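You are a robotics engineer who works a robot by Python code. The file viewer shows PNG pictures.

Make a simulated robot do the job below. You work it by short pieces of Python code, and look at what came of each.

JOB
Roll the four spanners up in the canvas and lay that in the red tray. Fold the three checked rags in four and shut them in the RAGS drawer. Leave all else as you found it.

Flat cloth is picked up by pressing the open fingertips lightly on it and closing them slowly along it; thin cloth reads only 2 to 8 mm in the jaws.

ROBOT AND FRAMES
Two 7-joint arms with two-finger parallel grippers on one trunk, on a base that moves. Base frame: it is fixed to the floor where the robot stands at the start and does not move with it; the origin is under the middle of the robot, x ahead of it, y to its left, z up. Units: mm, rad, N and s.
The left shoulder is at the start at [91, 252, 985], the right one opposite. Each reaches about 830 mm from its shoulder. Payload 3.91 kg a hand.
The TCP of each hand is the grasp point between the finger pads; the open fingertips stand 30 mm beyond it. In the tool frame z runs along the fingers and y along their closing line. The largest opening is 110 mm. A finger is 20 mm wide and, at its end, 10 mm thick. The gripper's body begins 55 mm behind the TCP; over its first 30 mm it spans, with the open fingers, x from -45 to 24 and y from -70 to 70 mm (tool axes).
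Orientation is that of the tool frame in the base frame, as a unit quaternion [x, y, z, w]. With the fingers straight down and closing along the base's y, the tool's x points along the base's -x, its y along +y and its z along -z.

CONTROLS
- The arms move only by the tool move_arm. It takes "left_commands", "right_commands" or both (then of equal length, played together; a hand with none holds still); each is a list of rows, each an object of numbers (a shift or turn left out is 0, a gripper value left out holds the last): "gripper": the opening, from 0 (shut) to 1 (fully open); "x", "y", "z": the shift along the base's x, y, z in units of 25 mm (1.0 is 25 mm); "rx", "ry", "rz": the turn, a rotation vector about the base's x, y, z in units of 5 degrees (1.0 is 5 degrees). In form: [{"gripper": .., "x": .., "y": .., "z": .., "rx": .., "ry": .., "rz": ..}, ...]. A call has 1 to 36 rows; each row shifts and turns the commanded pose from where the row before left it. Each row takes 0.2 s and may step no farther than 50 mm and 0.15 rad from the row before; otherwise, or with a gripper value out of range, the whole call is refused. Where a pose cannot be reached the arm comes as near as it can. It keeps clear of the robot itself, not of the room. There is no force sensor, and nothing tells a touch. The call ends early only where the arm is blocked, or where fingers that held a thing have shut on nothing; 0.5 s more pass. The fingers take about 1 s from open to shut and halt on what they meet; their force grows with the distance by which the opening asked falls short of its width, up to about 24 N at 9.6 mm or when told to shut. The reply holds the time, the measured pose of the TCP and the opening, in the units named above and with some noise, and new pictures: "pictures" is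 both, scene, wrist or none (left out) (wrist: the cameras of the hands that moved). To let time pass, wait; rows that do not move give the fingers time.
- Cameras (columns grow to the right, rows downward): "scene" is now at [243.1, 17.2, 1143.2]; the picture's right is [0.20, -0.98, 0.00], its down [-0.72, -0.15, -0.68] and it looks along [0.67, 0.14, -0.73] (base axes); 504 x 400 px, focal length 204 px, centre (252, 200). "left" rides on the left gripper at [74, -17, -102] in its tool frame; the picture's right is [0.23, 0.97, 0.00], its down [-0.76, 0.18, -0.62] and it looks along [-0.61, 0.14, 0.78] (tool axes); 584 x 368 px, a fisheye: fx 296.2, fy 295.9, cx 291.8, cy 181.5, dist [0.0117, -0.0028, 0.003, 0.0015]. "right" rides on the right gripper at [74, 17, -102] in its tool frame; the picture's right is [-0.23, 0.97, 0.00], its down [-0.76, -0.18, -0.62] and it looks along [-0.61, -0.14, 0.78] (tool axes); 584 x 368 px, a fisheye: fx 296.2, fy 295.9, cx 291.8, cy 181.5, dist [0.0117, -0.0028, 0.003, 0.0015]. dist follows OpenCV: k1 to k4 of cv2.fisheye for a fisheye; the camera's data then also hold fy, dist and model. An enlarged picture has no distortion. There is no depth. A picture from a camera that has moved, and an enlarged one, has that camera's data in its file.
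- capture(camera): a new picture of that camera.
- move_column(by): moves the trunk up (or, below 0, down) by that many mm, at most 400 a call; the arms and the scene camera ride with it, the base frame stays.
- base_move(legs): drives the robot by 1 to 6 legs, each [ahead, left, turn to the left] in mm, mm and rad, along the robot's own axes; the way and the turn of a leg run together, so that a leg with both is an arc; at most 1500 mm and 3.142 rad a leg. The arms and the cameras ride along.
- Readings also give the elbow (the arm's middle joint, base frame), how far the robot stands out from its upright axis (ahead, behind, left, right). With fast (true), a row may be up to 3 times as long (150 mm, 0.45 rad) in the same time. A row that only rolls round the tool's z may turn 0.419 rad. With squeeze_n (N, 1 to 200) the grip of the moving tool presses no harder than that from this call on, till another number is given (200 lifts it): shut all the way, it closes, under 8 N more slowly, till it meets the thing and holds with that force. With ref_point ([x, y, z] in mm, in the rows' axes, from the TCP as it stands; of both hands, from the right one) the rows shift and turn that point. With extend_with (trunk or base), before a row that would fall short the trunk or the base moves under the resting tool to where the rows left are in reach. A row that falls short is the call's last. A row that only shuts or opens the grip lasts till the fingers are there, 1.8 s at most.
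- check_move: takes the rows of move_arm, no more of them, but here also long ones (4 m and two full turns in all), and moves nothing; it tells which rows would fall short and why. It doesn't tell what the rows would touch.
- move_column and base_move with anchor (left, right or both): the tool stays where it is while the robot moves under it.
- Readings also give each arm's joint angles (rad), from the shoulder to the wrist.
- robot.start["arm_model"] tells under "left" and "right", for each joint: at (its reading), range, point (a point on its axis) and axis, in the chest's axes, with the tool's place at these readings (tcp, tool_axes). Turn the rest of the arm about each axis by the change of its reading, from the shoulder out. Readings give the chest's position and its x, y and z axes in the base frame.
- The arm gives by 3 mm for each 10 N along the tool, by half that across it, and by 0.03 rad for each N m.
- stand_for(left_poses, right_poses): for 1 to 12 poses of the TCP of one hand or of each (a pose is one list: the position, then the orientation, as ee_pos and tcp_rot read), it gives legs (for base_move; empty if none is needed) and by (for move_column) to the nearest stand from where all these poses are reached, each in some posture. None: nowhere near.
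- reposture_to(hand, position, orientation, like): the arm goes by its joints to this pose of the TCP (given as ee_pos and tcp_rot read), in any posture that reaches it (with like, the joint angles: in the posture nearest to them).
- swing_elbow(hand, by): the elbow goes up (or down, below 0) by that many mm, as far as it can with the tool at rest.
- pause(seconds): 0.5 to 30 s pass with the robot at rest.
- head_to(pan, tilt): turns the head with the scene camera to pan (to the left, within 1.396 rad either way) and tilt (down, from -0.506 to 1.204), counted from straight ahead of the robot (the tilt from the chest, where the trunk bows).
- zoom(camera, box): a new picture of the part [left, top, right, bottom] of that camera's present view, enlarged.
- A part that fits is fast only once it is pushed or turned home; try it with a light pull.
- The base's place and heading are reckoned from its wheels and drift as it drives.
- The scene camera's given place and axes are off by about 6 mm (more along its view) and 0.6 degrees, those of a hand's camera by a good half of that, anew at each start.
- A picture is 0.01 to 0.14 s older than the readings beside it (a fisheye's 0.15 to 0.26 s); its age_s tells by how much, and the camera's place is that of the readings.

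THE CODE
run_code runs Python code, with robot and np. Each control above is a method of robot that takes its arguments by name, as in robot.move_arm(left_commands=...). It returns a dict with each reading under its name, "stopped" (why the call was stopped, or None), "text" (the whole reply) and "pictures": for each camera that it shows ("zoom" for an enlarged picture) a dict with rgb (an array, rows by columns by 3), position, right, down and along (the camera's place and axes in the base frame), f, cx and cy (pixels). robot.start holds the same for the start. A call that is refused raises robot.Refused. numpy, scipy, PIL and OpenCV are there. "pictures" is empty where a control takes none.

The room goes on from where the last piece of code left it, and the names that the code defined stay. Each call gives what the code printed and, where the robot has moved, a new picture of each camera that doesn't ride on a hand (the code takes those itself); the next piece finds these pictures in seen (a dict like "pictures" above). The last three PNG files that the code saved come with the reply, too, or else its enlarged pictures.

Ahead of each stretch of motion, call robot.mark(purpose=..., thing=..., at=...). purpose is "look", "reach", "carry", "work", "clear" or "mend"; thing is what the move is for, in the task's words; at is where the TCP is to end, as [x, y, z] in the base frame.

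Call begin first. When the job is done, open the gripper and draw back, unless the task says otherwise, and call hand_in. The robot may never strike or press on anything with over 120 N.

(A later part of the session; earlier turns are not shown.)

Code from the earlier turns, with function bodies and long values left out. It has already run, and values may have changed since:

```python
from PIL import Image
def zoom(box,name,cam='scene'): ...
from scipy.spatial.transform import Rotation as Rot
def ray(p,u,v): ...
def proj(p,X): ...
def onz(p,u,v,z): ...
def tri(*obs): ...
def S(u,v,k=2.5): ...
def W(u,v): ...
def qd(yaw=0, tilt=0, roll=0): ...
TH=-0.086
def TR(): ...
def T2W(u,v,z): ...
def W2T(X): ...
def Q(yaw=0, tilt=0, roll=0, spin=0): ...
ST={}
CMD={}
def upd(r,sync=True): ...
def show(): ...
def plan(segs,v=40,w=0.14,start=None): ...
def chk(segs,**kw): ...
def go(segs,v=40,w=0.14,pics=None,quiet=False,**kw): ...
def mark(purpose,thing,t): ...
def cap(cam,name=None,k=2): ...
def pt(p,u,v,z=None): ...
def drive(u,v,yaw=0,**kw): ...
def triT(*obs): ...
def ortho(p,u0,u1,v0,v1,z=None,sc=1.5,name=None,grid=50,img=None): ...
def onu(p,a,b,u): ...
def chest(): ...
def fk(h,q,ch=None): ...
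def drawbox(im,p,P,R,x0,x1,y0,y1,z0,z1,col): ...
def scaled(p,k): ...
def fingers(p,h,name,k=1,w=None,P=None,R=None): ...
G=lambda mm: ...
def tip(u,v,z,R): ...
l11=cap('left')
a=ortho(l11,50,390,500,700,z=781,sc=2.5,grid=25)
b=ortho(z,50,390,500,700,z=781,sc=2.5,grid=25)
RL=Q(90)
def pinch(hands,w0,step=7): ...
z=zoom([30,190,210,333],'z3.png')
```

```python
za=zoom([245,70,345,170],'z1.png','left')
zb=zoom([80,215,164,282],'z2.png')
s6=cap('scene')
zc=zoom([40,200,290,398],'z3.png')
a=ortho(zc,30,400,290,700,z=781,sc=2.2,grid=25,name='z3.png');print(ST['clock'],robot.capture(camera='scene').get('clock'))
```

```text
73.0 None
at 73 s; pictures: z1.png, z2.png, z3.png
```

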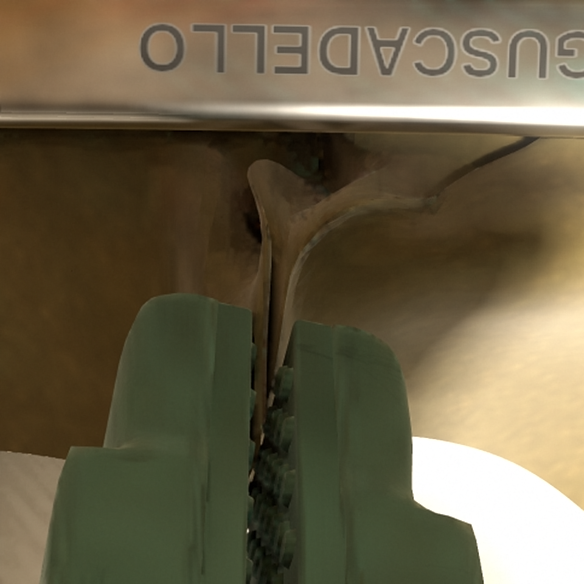

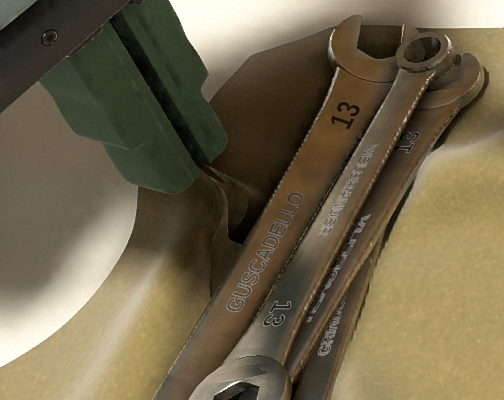

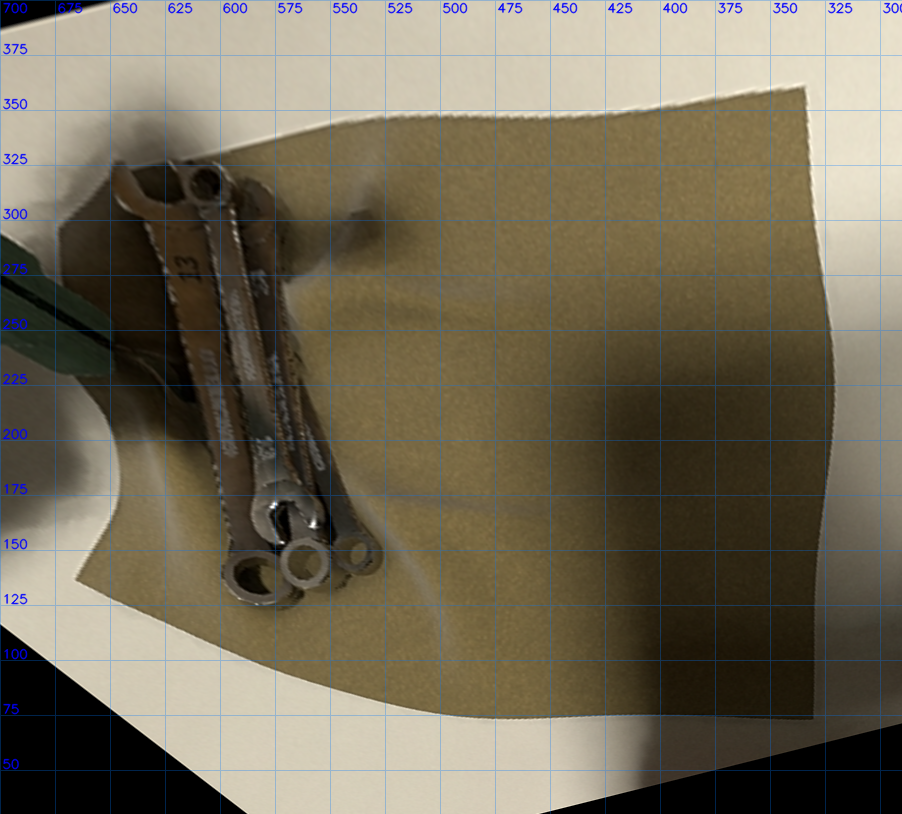

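```python
mark('mend','canvas',(217,640,810))
go([dict(L=((217,636,828),Q(90),0),v=10),dict(L=((217,640,810),Q(90),0),v=8),dict(L=(None,None,G(95)),n=7),dict(L=((215,642,870),Q(90),G(95)),v=20)],quiet=True); print(W2T(ST['left_ee_pos']),ST['left_gripper_width'],ST['clock'])
zc=zoom([20,195,280,400],'z3.png')
a=ortho(zc,30,400,290,700,z=781,sc=2.2,grid=25,name='z3.png')
l13=cap('left','l.png')
```

```text
[214.18468508 641.5682432  870.2       ] 94.8 83.1
at 83 s; pictures: scene, z3.png, l.png
```

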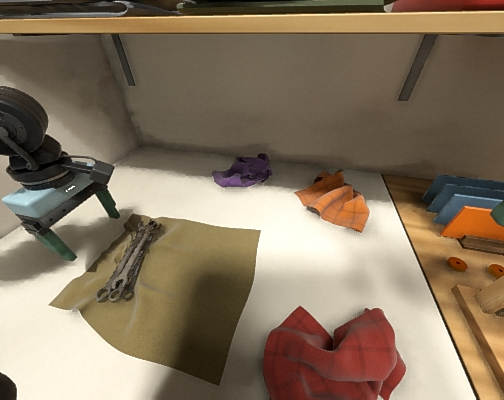

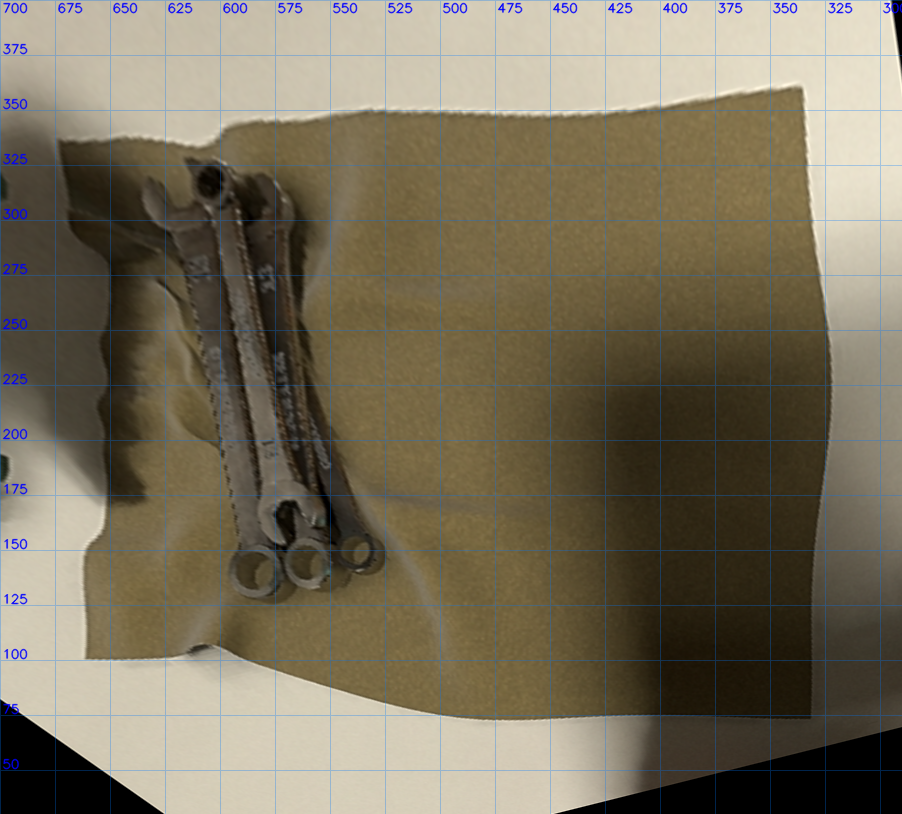

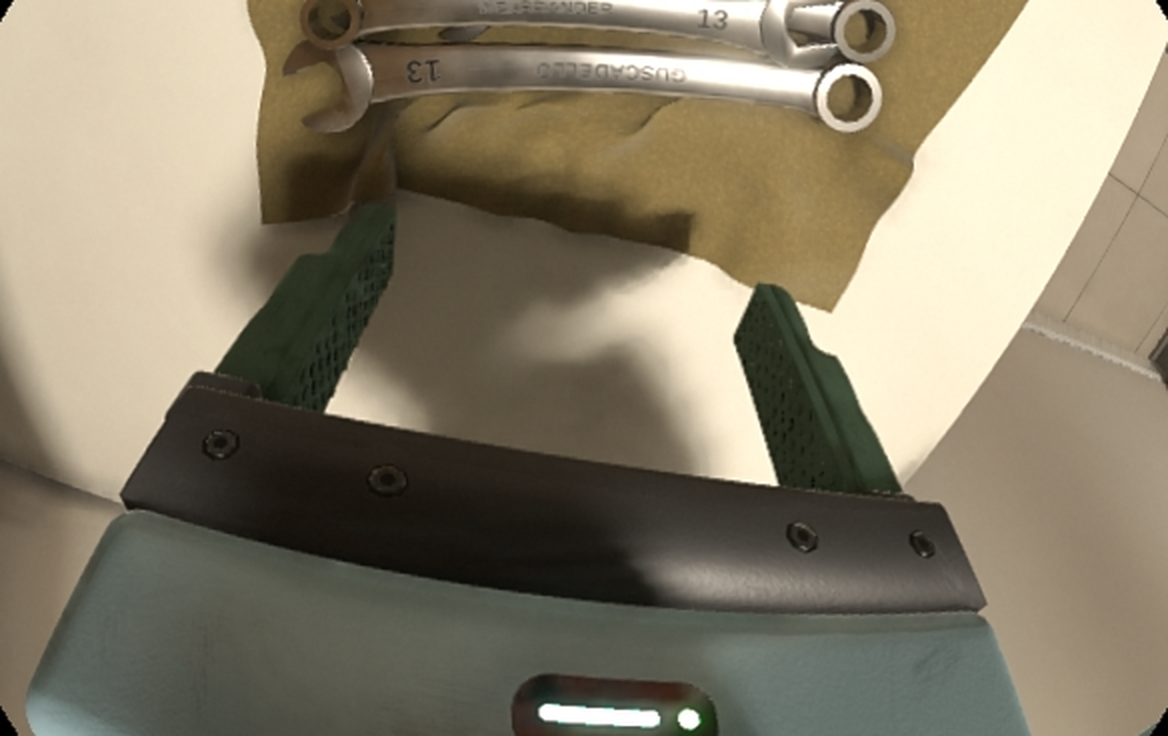

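```python
def baseT():
    x,y,h=ST['robot x, y, heading']; b=W2T([x,y,0]); return b[0],b[1],np.degrees(h-TH)
def virt(segs,base):
    u0,v0,y0=baseT(); u1,v1,y1=base
    Rz=Rot.from_euler('z',y0-y1,degrees=True)
    out=[]
    for s in segs:
        t={}
        for k in('L','R'):
            if k in s:
                p,R,g=(list(s[k])+[None]*3)[:3]
                if p is not None: p=Rz.apply(np.array(p,float)-[u1,v1,0])+[u0,v0,0]
                if R is not None: R=Rz*R
                t[k]=(p,R,g)
        out.append(t)
    return out
def elb(h,tcp,R,base):
    u,v,y=base; s=1 if h=='left' else -1
    S_=np.array([u,v,0])+Rot.from_euler('z',y,degrees=True).apply([91,252*s,985])
    Wr=np.array(tcp)-TR().inv().apply(R.apply([0,0,190.]))
    d=np.linalg.norm(Wr-S_); a=np.arctan2(*(Wr-S_)[1::-1]); c=(334**2+d*d-309**2)/(2*334*d)
    if c>1: return round(d),None
    b=np.arccos(c); return round(d),(S_[:2]+334*np.array([np.cos(a+s*b),np.sin(a+s*b)])).round()
for base in [(-250,320,35),(-230,320,30),(-250,340,40)]:
  for sg in (1,-1):
    RR=Q(90*sg,12*sg); RL=Q(90)
    segs=[dict(L=((125,652,860),RL,None),R=((300,450,900),Q(45*sg+17,6*sg),None)),dict(L=((125,652,810),RL,None),R=(tip(312,662,783,RR),RR,None)),dict(L=((105,560,850),Q(90,20),None),R=(tip(335,560,820,Q(90*sg,40*sg)),Q(90*sg,40*sg),None)),dict(L=((105,480,820),Q(90,30),None),R=(tip(335,480,790,Q(90*sg,40*sg)),Q(90*sg,40*sg),None))]
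    print(base,sg,elb('left',(125,652,810),RL,base),elb('right',tip(312,662,783,RR),RR,base),end=' '); chk(virt(segs,base))
```

```text
(-250, 320, 35) 1 (451, array([-117.,  844.])) (566, array([270., 310.])) left hand would fall short: row 4 (row 4: the arm would meet the robot's body; short by 9.0 mm and 0.017 rad; the last pose is in reach with the trunk moved by 50.0 mm; with extend_with the robot looks for a place from which the rows are in reach)
(-250, 320, 35) -1 (451, array([-117.,  844.])) (566, array([270., 310.])) left hand would fall short: row 6 (row 6: the arm would meet the robot's body; short by 9.0 mm and 0.017 rad; the last pose is in reach with the trunk moved by 50.0 mm; with extend_with the robot looks for a place from which the rows are in reach)
(-230, 320, 30) 1 (408, array([-98., 866.])) (578, array([266., 311.])) every row is in reach
(-230, 320, 30) -1 (408, array([-98., 866.])) (578, array([266., 311.])) every row is in reach
(-250, 340, 40) 1 (471, array([-120.,  841.])) (527, array([300., 308.])) left hand would fall short: row 4 (row 4: the arm would meet the robot's body; short by 53.0 mm and 0.105 rad; no clear posture reaches the last pose from here; it does with the base -71.0 mm ahead and -71.0 to the left; it does with the tool turned by [-0.489, 0.035, -0.192] rad about the base axes; with extend_with the robot looks for a place from which the rows are in reach)
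(-250, 340, 40) -1 (471, array([-120.,  841.])) (527, array([300., 308.])) left hand would fall short: row 6 (row 6: the arm would meet the robot's body; short by 53.0 mm and 0.105 rad; no clear posture reaches the last pose from here; it does with the base -71.0 mm ahead and -71.0 to the left; it does with the tool turned by [-0.489, 0.035, -0.192] rad about the base axes; with extend_with the robot looks for a place from which the rows are in reach)
at 83 s; pictures: scene
```

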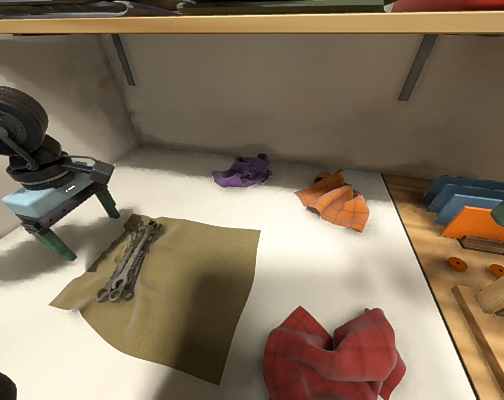

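```python
mark('reach','canvas corners',(135,651,850))
drive(-250,290,31,anchor='left')
RR=Q(90,13); RL=Q(90)
segs=[dict(L=((175,646,862),RL,G(75)),R=((290,480,910),Q(55,7),G(80))),dict(L=((137,650,850),RL,G(56)),R=(tip(300,658,822,RR),RR,G(56)))]
chk(segs)
```

```text
leg [-26.573  44.618   0.547] dt 5.400000000000006 
base T [-249.2  290.1    0. ] yaw 31.7
t 88.5 stopped None base [441.6, 142.4, 0.468] out [640.0, 320.0, 390.0, 560.0]
  left T [209.8 647.2 870.3] cmd [209.8 647.2 870.3] w 94.8 elbow [ -69.  778. 1051.] rerr 0.0 q [2.424, 0.293, -1.66, 1.395, -1.367, 1.585, -1.023]
  right T [ 284.1  313.9 1009.7] cmd [ 284.1  313.9 1009.7] w 110.0 elbow [ 268.   32. 1075.] rerr 0.0 q [2.592, 0.89, -1.388, 1.85, 1.958, -1.955, 1.14]
every row is in reach
at 88 s; pictures: scene
```

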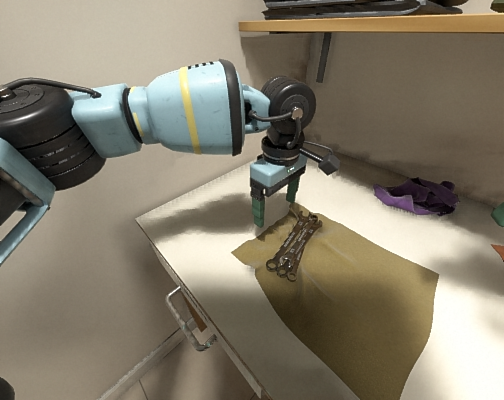

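```python
go(segs)
l14=cap('left','l.png'); r14=cap('right','r.png')
a=ortho(l14,50,390,560,730,z=780,sc=2.6,grid=25); b=ortho(r14,50,390,560,730,z=780,sc=2.6,grid=25)
Image.fromarray(np.hstack([a,b])).save('o1.png')
```

```text
t 90.9 stopped None base [441.5, 142.4, 0.468] out [710.0, 320.0, 450.0, 320.0]
  left T [136.6 649.8 849.5] cmd [137. 650. 850.] w 55.9 elbow [-119.  823. 1044.] rerr 0.2 q [2.414, 0.496, -1.667, 1.754, -1.398, 1.539, -0.874]
  right T [299.9 651.5 850.7] cmd [300.  651.3 851.2] w 56.2 elbow [ 237.  310. 1002.] rerr 0.4 q [2.251, 0.054, -1.461, 0.958, 1.571, -1.464, -0.11]
at 91 s; pictures: scene, l.png, r.png, o1.png
```

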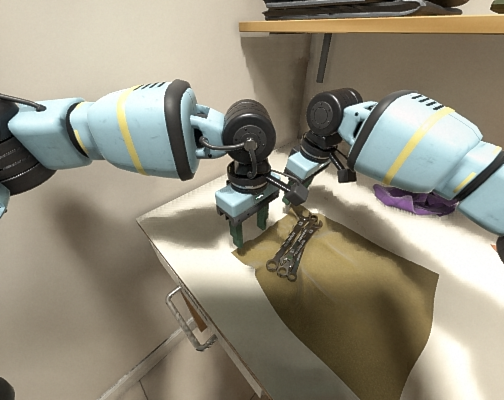

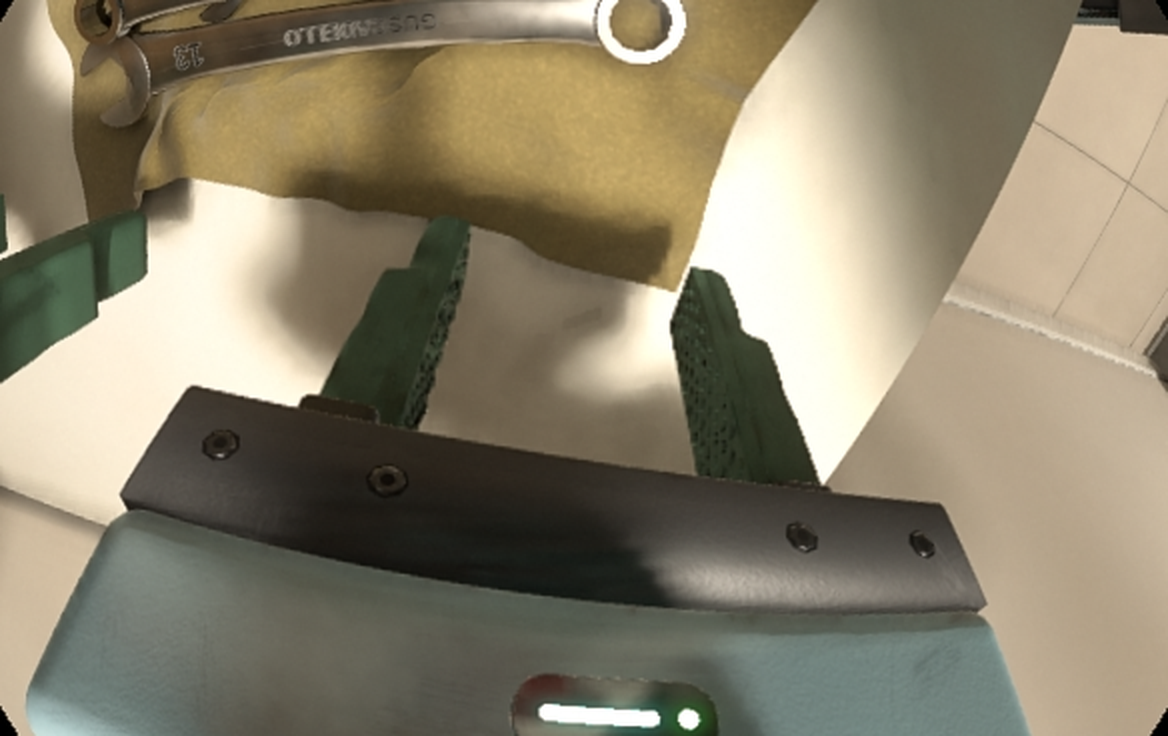

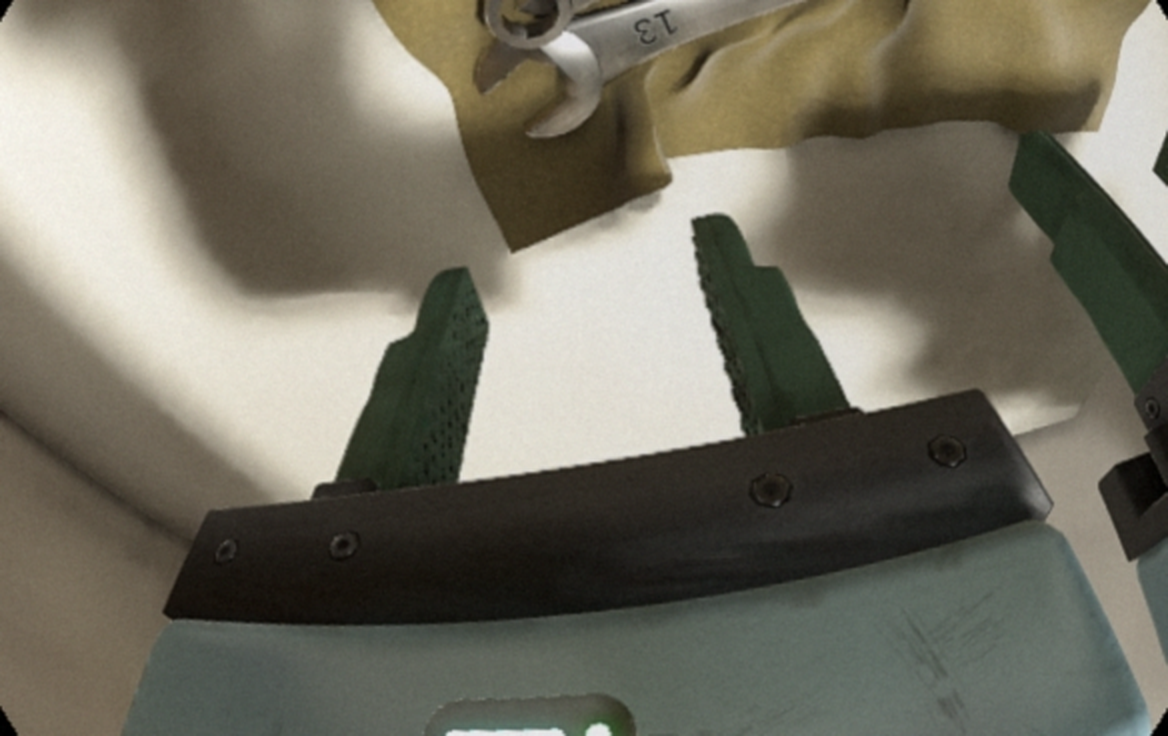

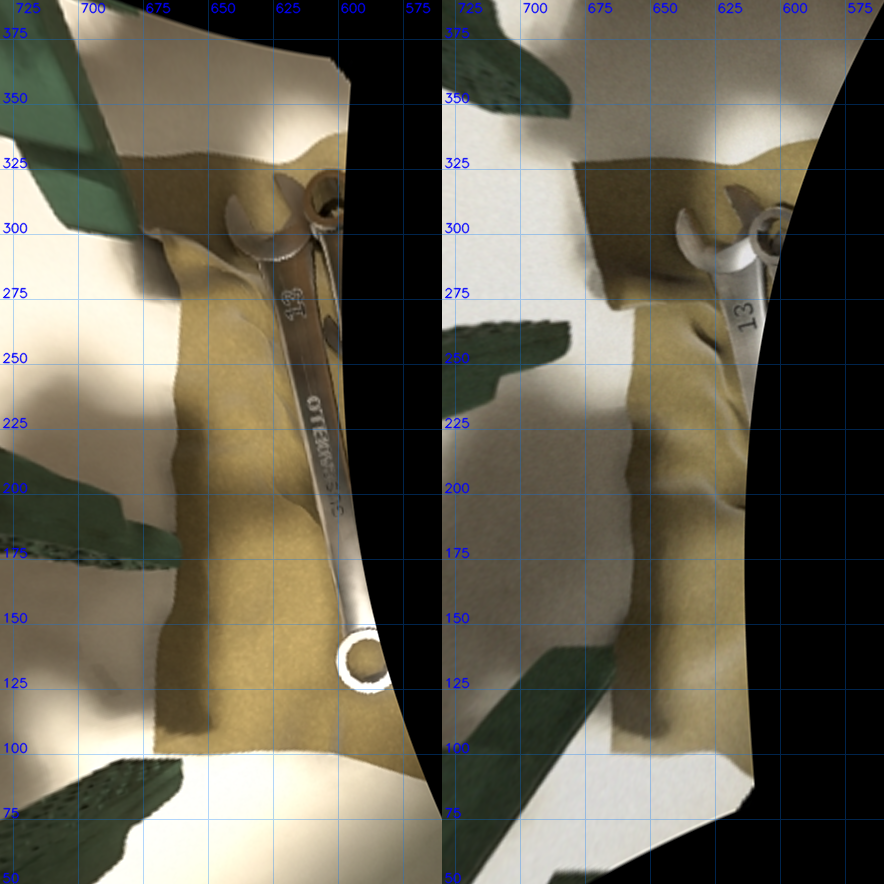

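```python
def lag(h): return (np.array(ST[h+'_ee_pos'])-CMD[h][0])[2]
b={h:lag(h) for h in CMD}
go([dict(L=((136,657,820),RL,G(56)),R=(tip(297,663,795,RR),RR,G(56)),v=15),dict(L=((136,657,809.5),RL,G(56)),R=(tip(297,663,782.5,RR),RR,G(56)),v=5)],quiet=True)
print(b,{h:lag(h) for h in CMD},W2T(ST['left_ee_pos']),W2T(ST['right_ee_pos']))
za=zoom([170,40,410,230],'z1.png','left');zb=zoom([170,40,410,230],'z2.png','right')
```

```text
{'left': np.float64(-0.5), 'right': np.float64(-0.5311019435570188)} {'left': np.float64(1.5), 'right': np.float64(-0.13110194355704152)} [135.66203859 657.08094729 811.        ] [296.6580249  655.90519609 811.6       ]
at 93 s; pictures: scene, z1.png, z2.png
```

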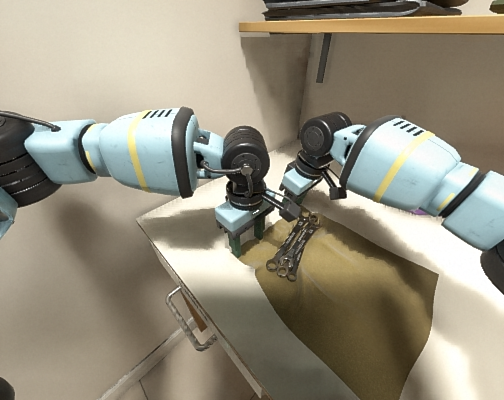

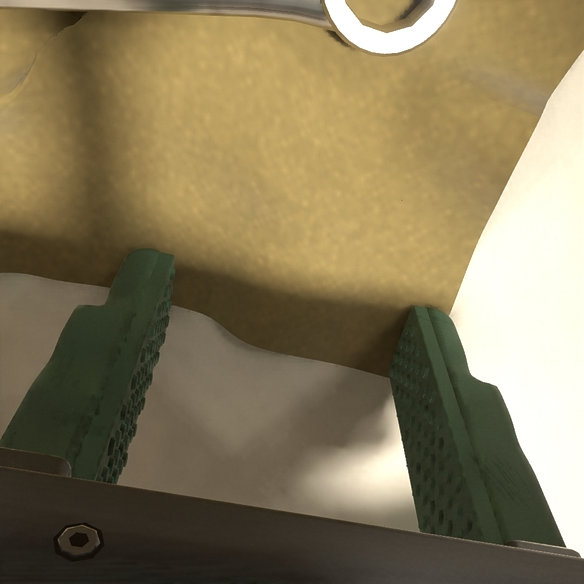

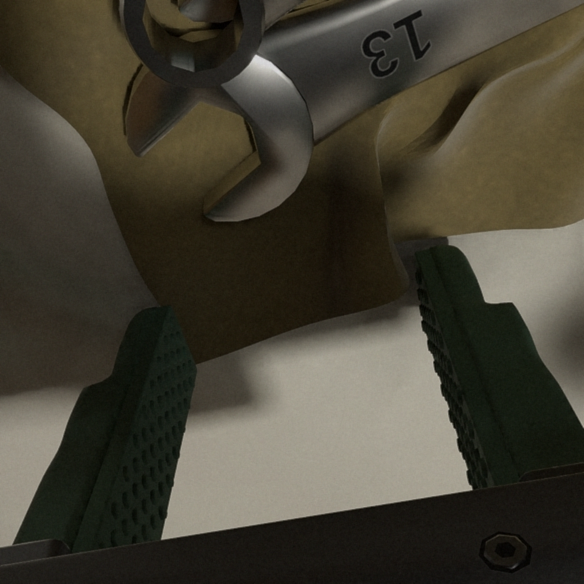

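```python
def touch(h,step=3,maxd=12,want=1.6,bias=-0.5):
    k='L' if h=='left' else 'R'; d=0
    while lag(h)-bias<0.9 and d<maxd:
        p=W2T(CMD[h][0]); go([{k:((p[0],p[1],p[2]-step),None,None)}],quiet=True); d+=step
    print(h,'lowered',d,'lag',round(lag(h),1),'at',W2T(ST[h+'_ee_pos']).round(1))
go([dict(R=(tip(297,660,779,RR),RR,None))],quiet=True)
touch('right')
pinch('LR',56)
za=zoom([170,40,410,230],'z1.png','left');zb=zoom([170,40,410,230],'z2.png','right')
```

```text
right lowered 0 lag 1.7 at [296.3 653.8 809.9]
pinch [('L', array([135.8, 656.4, 811. ]), 2.1), ('R', array([296.9, 652.5, 809.8]), 4.6)] 115.9
at 116 s; pictures: scene, z1.png, z2.png
```

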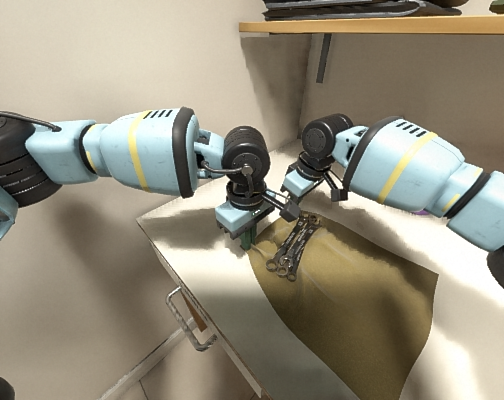

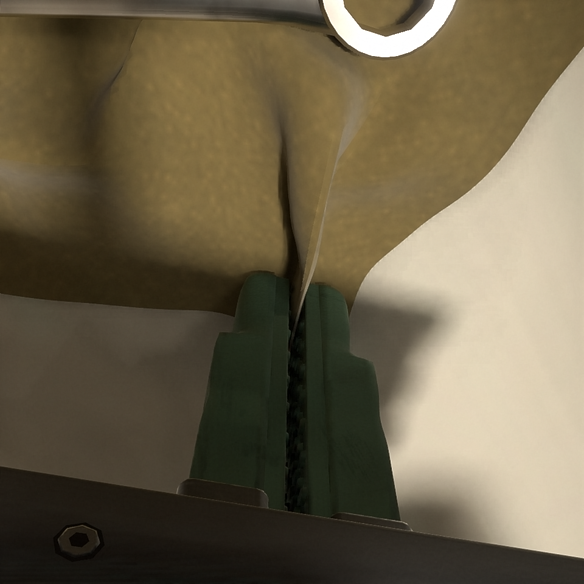

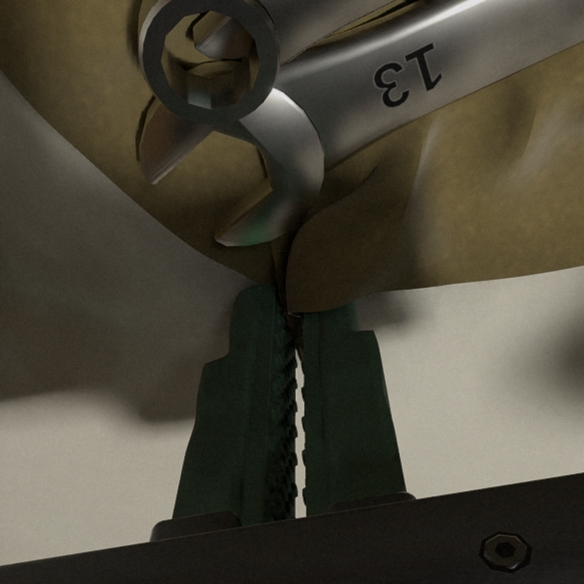

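```python
mark('work','canvas',(110,657,825))
go([dict(L=((130,657,819),RL,0),R=(tip(305,661,791,RR),RR,0),v=6),dict(L=((108,657,824),RL,0),R=(tip(334,662,795,RR),RR,0),v=8)])
l15=cap('left','l.png'); r15=cap('right','r.png')
z=zoom([200,180,380,323],'z3.png')
```

```text
t 117.7 stopped None base [441.5, 142.4, 0.468] out [730.0, 320.0, 470.0, 310.0]
  left T [117.6 657.8 826.9] cmd [108. 657. 824.] w 2.2 elbow [-141.  839. 1034.] rerr 2.9 q [2.379, 0.579, -1.693, 1.871, -1.475, 1.464, -0.84]
  right T [318.8 658.7 823.1] cmd [334.  655.3 824.2] w 5.5 elbow [227. 324. 988.] rerr 2.2 q [2.199, 0.0, -1.461, 0.789, 1.578, -1.429, -0.237]
at 118 s; pictures: scene, l.png, r.png, z3.png
```

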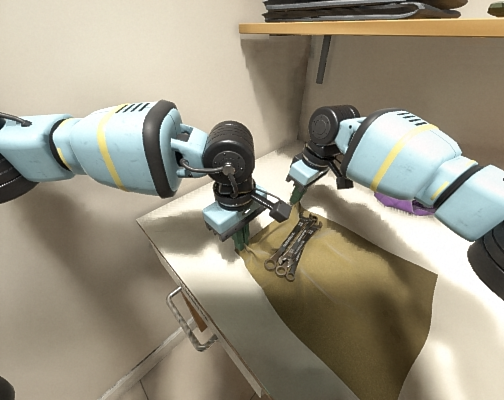

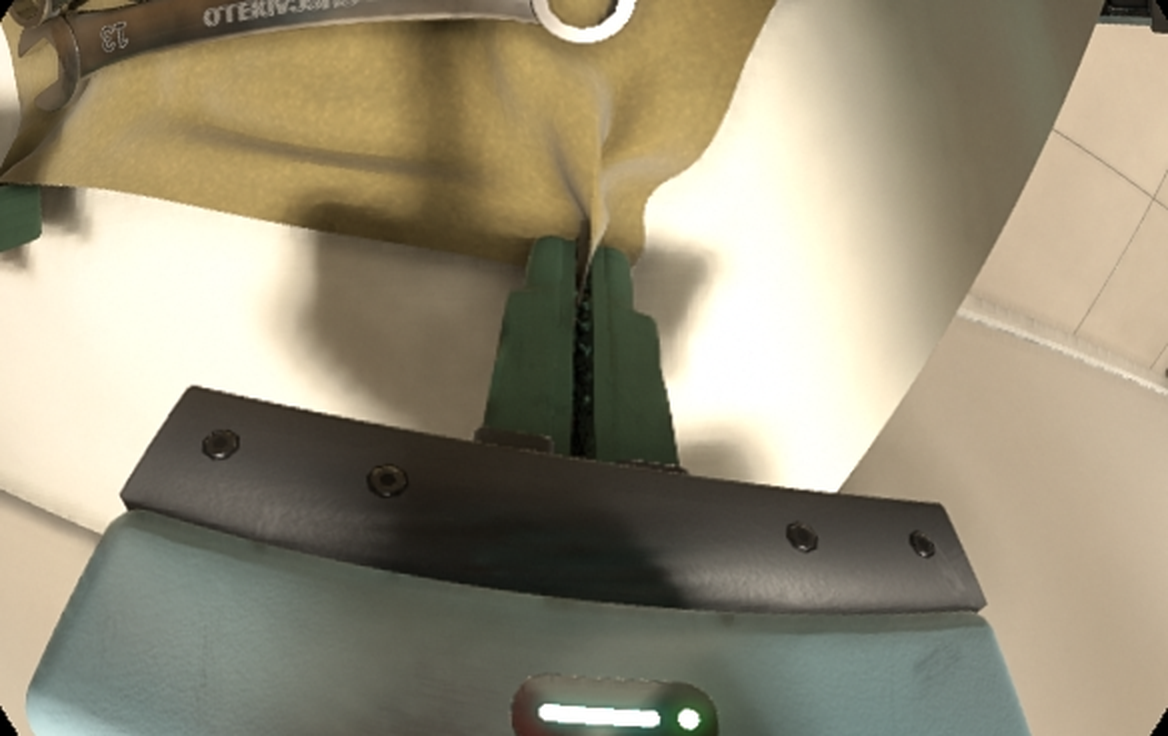

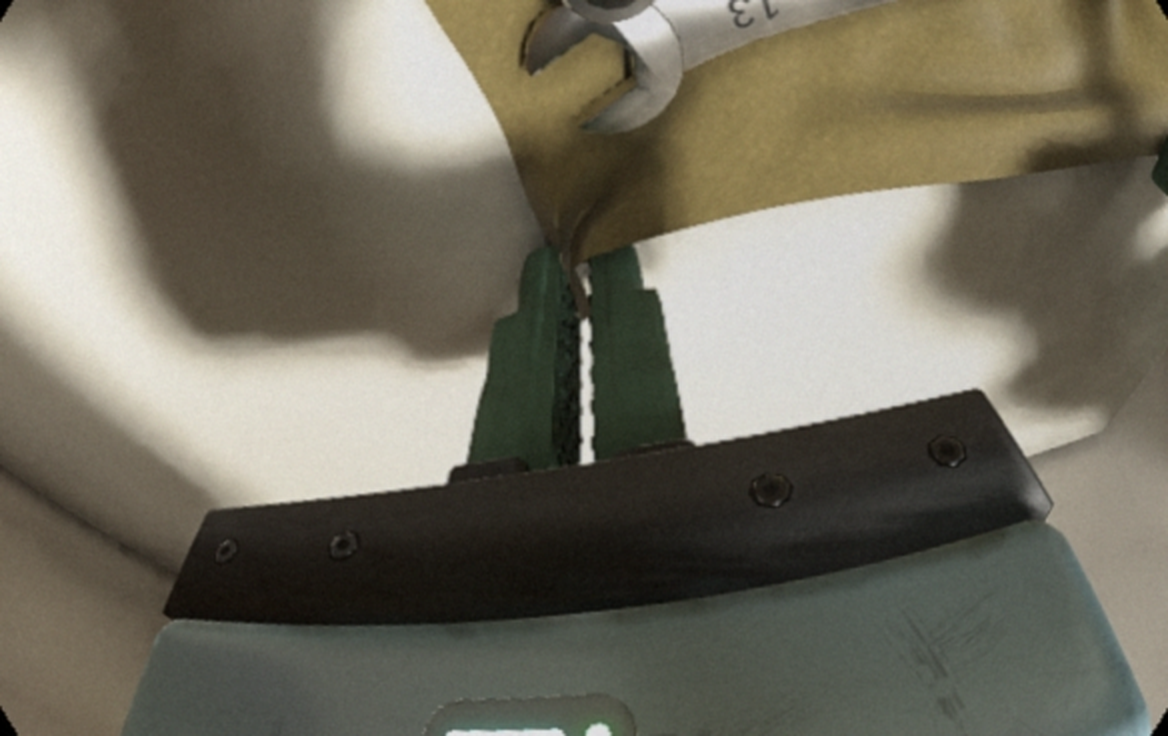

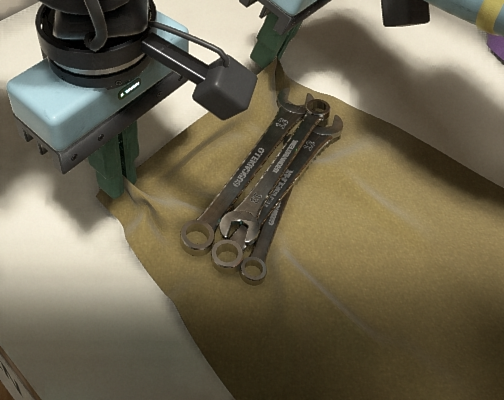

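```python
def two(ul,ur,v,z,tl,tr,g=0,dv=0,**k):
    RL=Q(90,tl);RR=Q(90,tr)
    return dict(L=(tip(ul,v,z,RL),RL,g),R=(tip(ur,v+dv,z-1.5,RR),RR,g),**k)
mark('work','canvas',(118,590,870))
go([two(118,319,655,812,2,14,dv=4,v=10),two(118,319,640,835,6,17,dv=2,v=14),two(118,319,612,848,10,20,v=16),two(118,319,585,846,14,24,v=16)])
l15=cap('left','l.png'); r15=cap('right','r.png')
z=zoom([200,180,380,323],'z3.png')
```

```text
Traceback (most recent call last):
  File "code43", line 5, in <module>
    go([two(118,319,655,812,2,14,dv=4,v=10),two(118,319,640,835,6,17,dv=2,v=14),two(118,319,612,848,10,20,v=16),two(118,319,585,846,14,24,v=16)])
        ~~~^^^^^^^^^^^^^^^^^^^^^^^^^^^^^^^^
TypeError: two() got multiple values for argument 'v'
at 118 s; pictures: none, as the robot has not moved
```

```python
def two(ul,ur,vv,z,tl,tr,g=0,dv=0,**k):
    RL=Q(90,tl);RR=Q(90,tr)
    return dict(L=(tip(ul,vv,z,RL),RL,g),R=(tip(ur,vv+dv,z-1.5,RR),RR,g),**k)
mark('work','canvas',(118,590,870))
go([two(118,319,655,812,2,14,dv=4,v=10),two(118,319,640,835,6,17,dv=2,v=14),two(118,319,612,848,10,20,v=16),two(118,319,585,846,14,24,v=16)])
l15=cap('left','l.png'); r15=cap('right','r.png')
z=zoom([200,180,380,323],'z3.png')
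```

```text
t 120.4 stopped None base [441.5, 142.4, 0.468] out [680.0, 320.0, 370.0, 440.0]
  left T [122.  578.6 875.5] cmd [118.  577.7 875.1] w 2.1 elbow [ -76.  771. 1087.] rerr 1.3 q [2.546, 0.286, -1.696, 1.862, -1.421, 1.646, -0.579]
  right T [312.7 574.  871.1] cmd [319.  572.8 871.9] w 3.1 elbow [287. 195. 989.] rerr 1.0 q [2.215, 0.429, -1.388, 1.449, 1.569, -1.337, -0.003]
at 121 s; pictures: scene, l.png, r.png, z3.png
```

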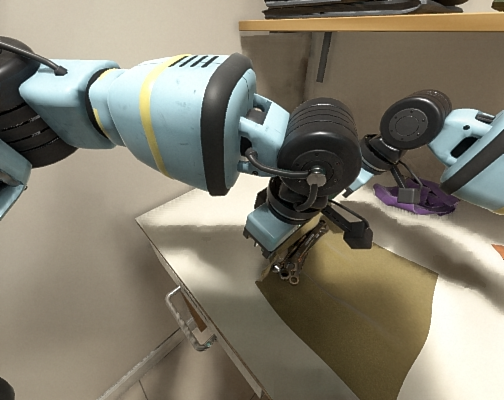

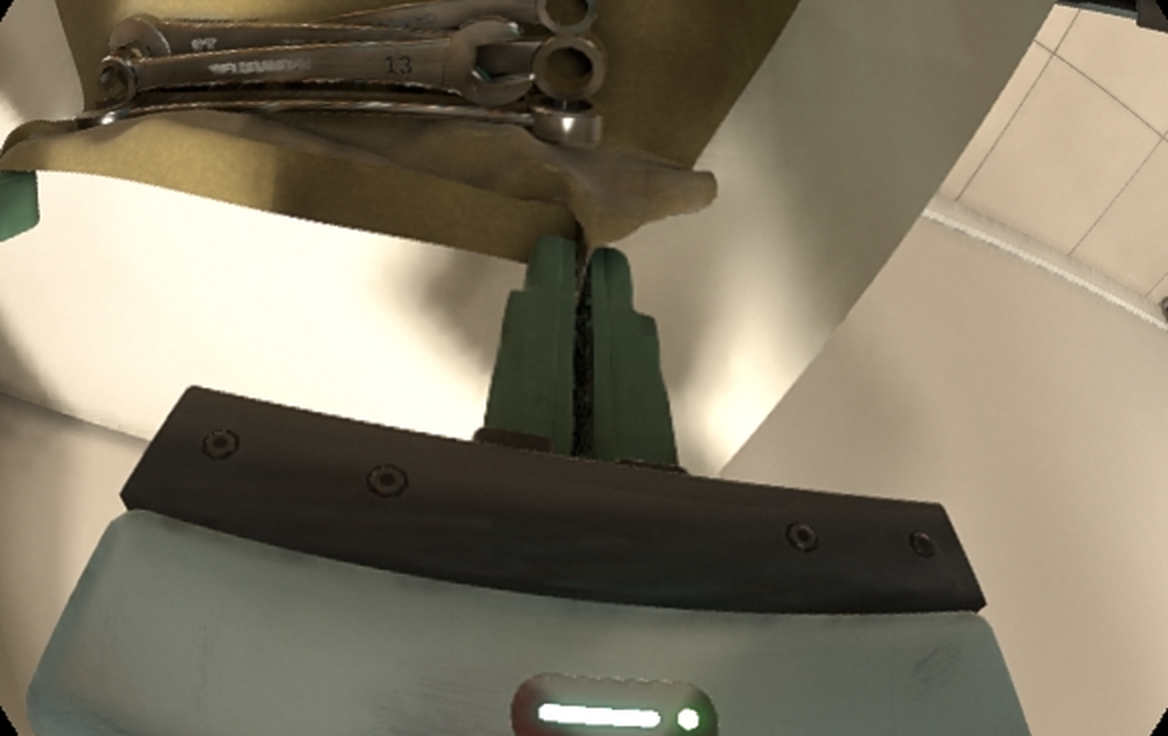

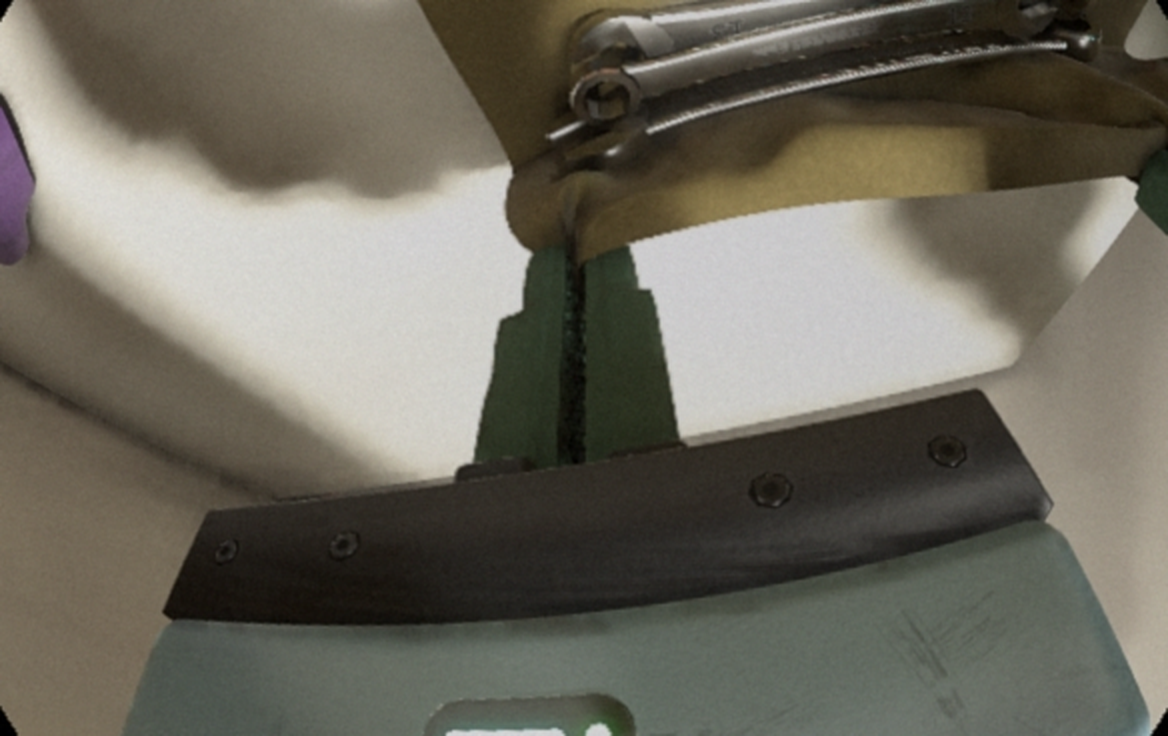

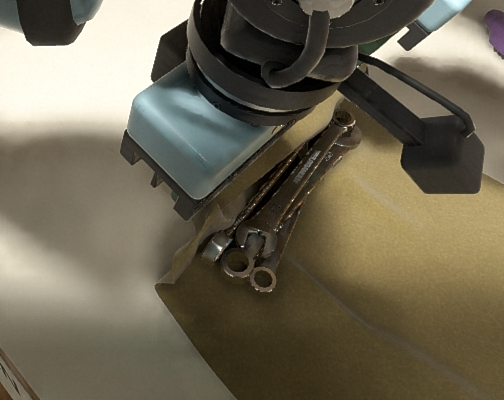

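```python
print('small ring',triT((z,263,277),(l15,*W(568,8))),pt(z,263,277,787))
print('mid ring',triT((z,237,262),(l15,*W(568,66))))
print('far ring',triT((z,345,118),(l15,*W(118,78)),(r15,*W(603,97))))
print('far open',triT((z,352,137),(r15,*W(612,32))))
print('fold near',pt(z,158,286,781),pt(l15,*W(695,166),781),'fold far',pt(r15,*W(513,163),781))
ortho(z,50,390,400,700,z=785,sc=2.6,grid=25,name='o1.png');
print('base corner',pt(l15,*W(1056,5),0),pt(l15,*W(1140,22),0),pt(l15,*W(1140,22),100),'skirting',pt(l15,*W(935,198),0),pt(l15,*W(1160,305),0))
```

```text
small ring (array([141.7, 530.5, 797.4]), [4.3, 4.3]) [145.8 528.8 787. ]
mid ring (array([137.8, 548.5, 797.6]), [3.5, 3.5])
far ring (array([297.1, 567. , 802.7]), [4.9, 6.5, 2.5])
far open (array([291.7, 549.3, 796.7]), [1.4, 1.4])
fold near [ 92.3 575.9 781. ] [ 88.8 584.1 781. ] fold far [332.5 598.9 781. ]
base corner [-615.   458.3    0. ] [-809.   378.1    0. ] [-710.   388.9  100. ] skirting [-624.8  926.4    0. ] [-1568.3   901.4     0. ]
at 121 s; pictures: o1.png
```

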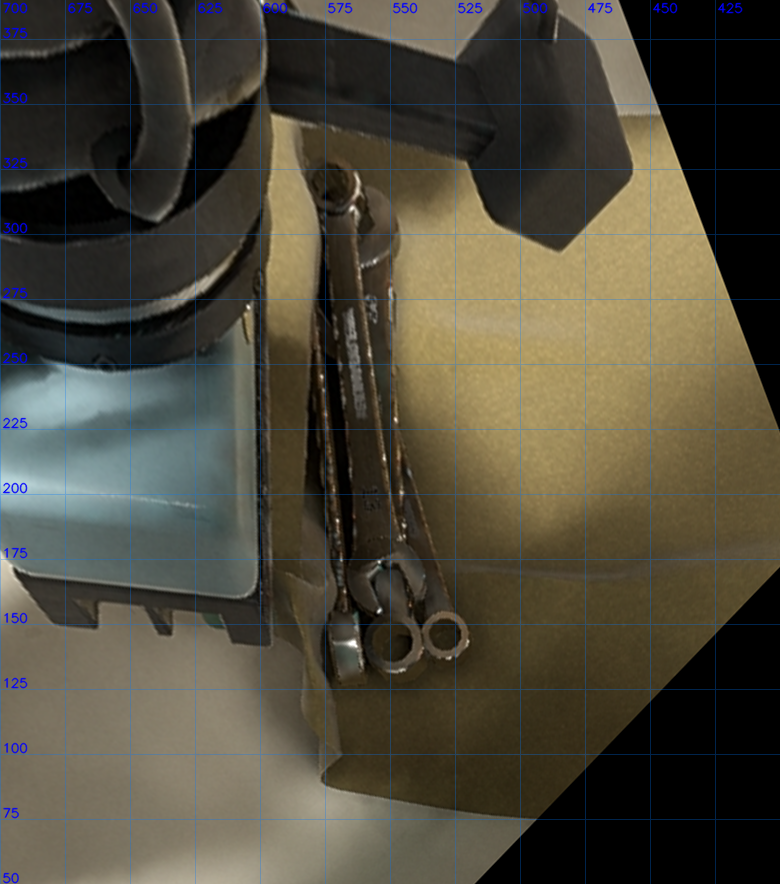

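```python
mark('work','canvas',(120,505,826))
go([two(120,316,555,836,17,27,v=15),two(120,316,530,820,20,30,v=12),two(120,316,514,800,22,32,dv=3,v=10)])
l16=cap('left','l.png'); r16=cap('right','r.png')
z=zoom([200,180,400,340],'z3.png')
```

```text
t 122.9 stopped None base [441.5, 142.4, 0.468] out [630.0, 320.0, 310.0, 520.0]
  left T [122.4 503.4 827.9] cmd [120.  502.8 827.8] w 2.1 elbow [ -19.  699. 1075.] rerr 1.0 q [2.499, 0.01, -1.773, 1.813, -1.482, 1.663, -0.37]
  right T [310.6 502.  823.7] cmd [316.  501.1 823.9] w 3.0 elbow [291.  95. 952.] rerr 0.5 q [2.061, 0.723, -1.375, 1.784, 1.478, -1.134, 0.026]
at 123 s; pictures: scene, l.png, r.png, z3.png
```

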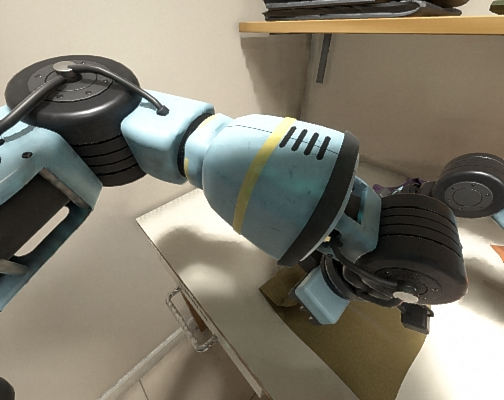

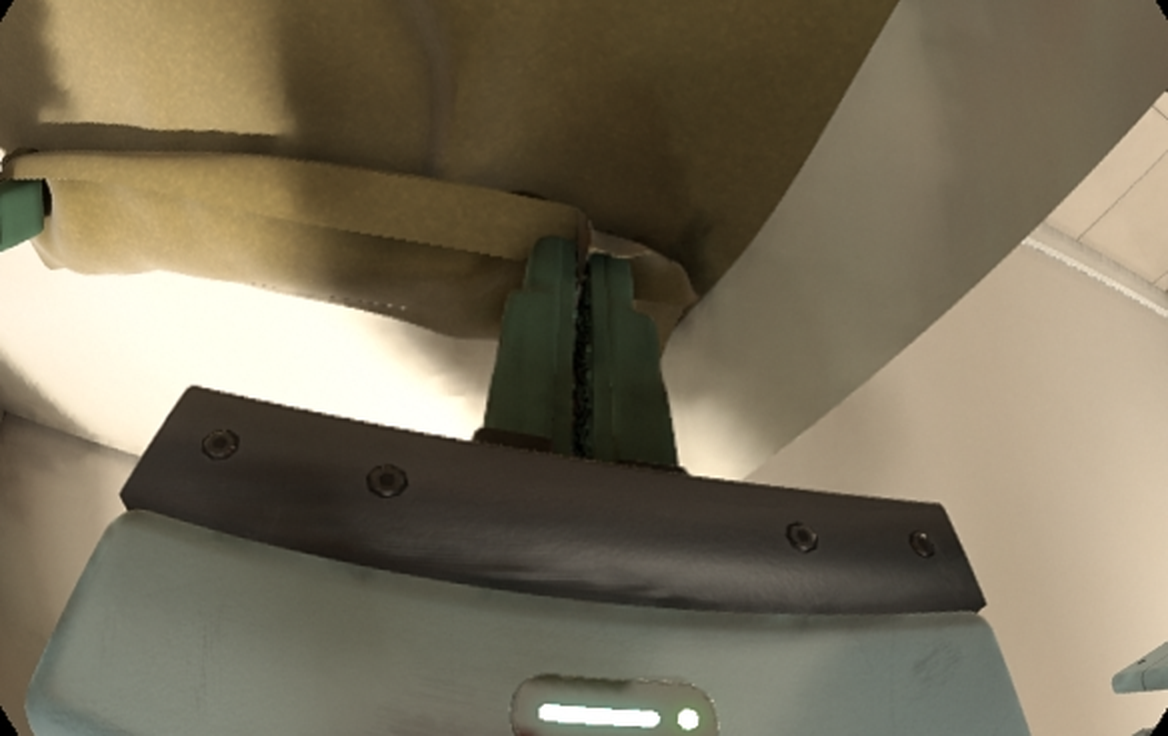

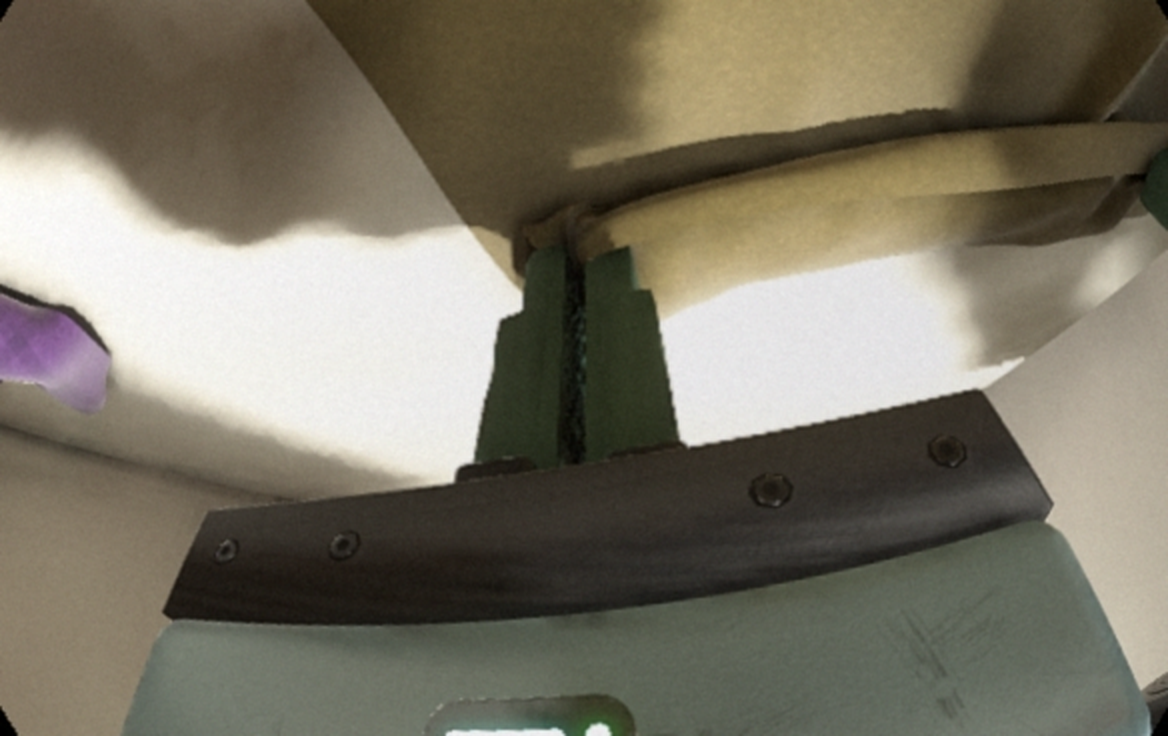

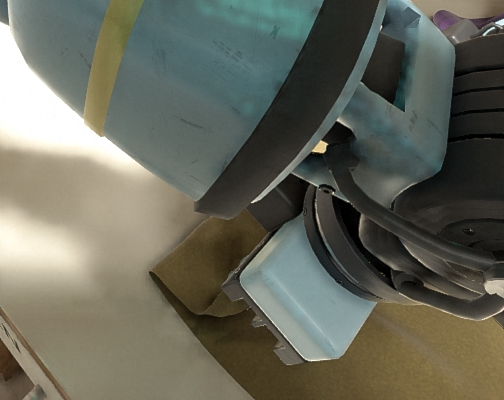

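```python
go([two(121,314,497,791,22,32,dv=3,v=9),dict(L=(None,None,G(30)),R=(None,None,G(30)),n=3)],quiet=True)
mark('clear','canvas',(110,480,880))
RLs=Q(70,5);RRs=Q(60,15)
go([two(121,314,485,825,18,28,g=G(34),v=18),dict(L=((110,500,900),RLs,G(56)),R=((320,420,895),RRs,G(56)))])
l17=cap('left','l.png'); r17=cap('right','r.png')
```

```text
t 127.2 stopped None base [441.5, 142.4, 0.468] out [590.0, 320.0, 340.0, 540.0]
  left T [108.8 499.9 899.4] cmd [110. 500. 900.] w 56.0 elbow [ -54.  750. 1079.] rerr 0.2 q [2.501, 0.195, -1.534, 1.876, -1.333, 1.635, -0.789]
  right T [319.  419.9 894.6] cmd [320. 420. 895.] w 55.9 elbow [ 290.   74. 1014.] rerr 0.3 q [2.313, 0.791, -1.415, 1.869, 1.56, -1.543, 0.595]
at 127 s; pictures: scene, l.png, r.png
```

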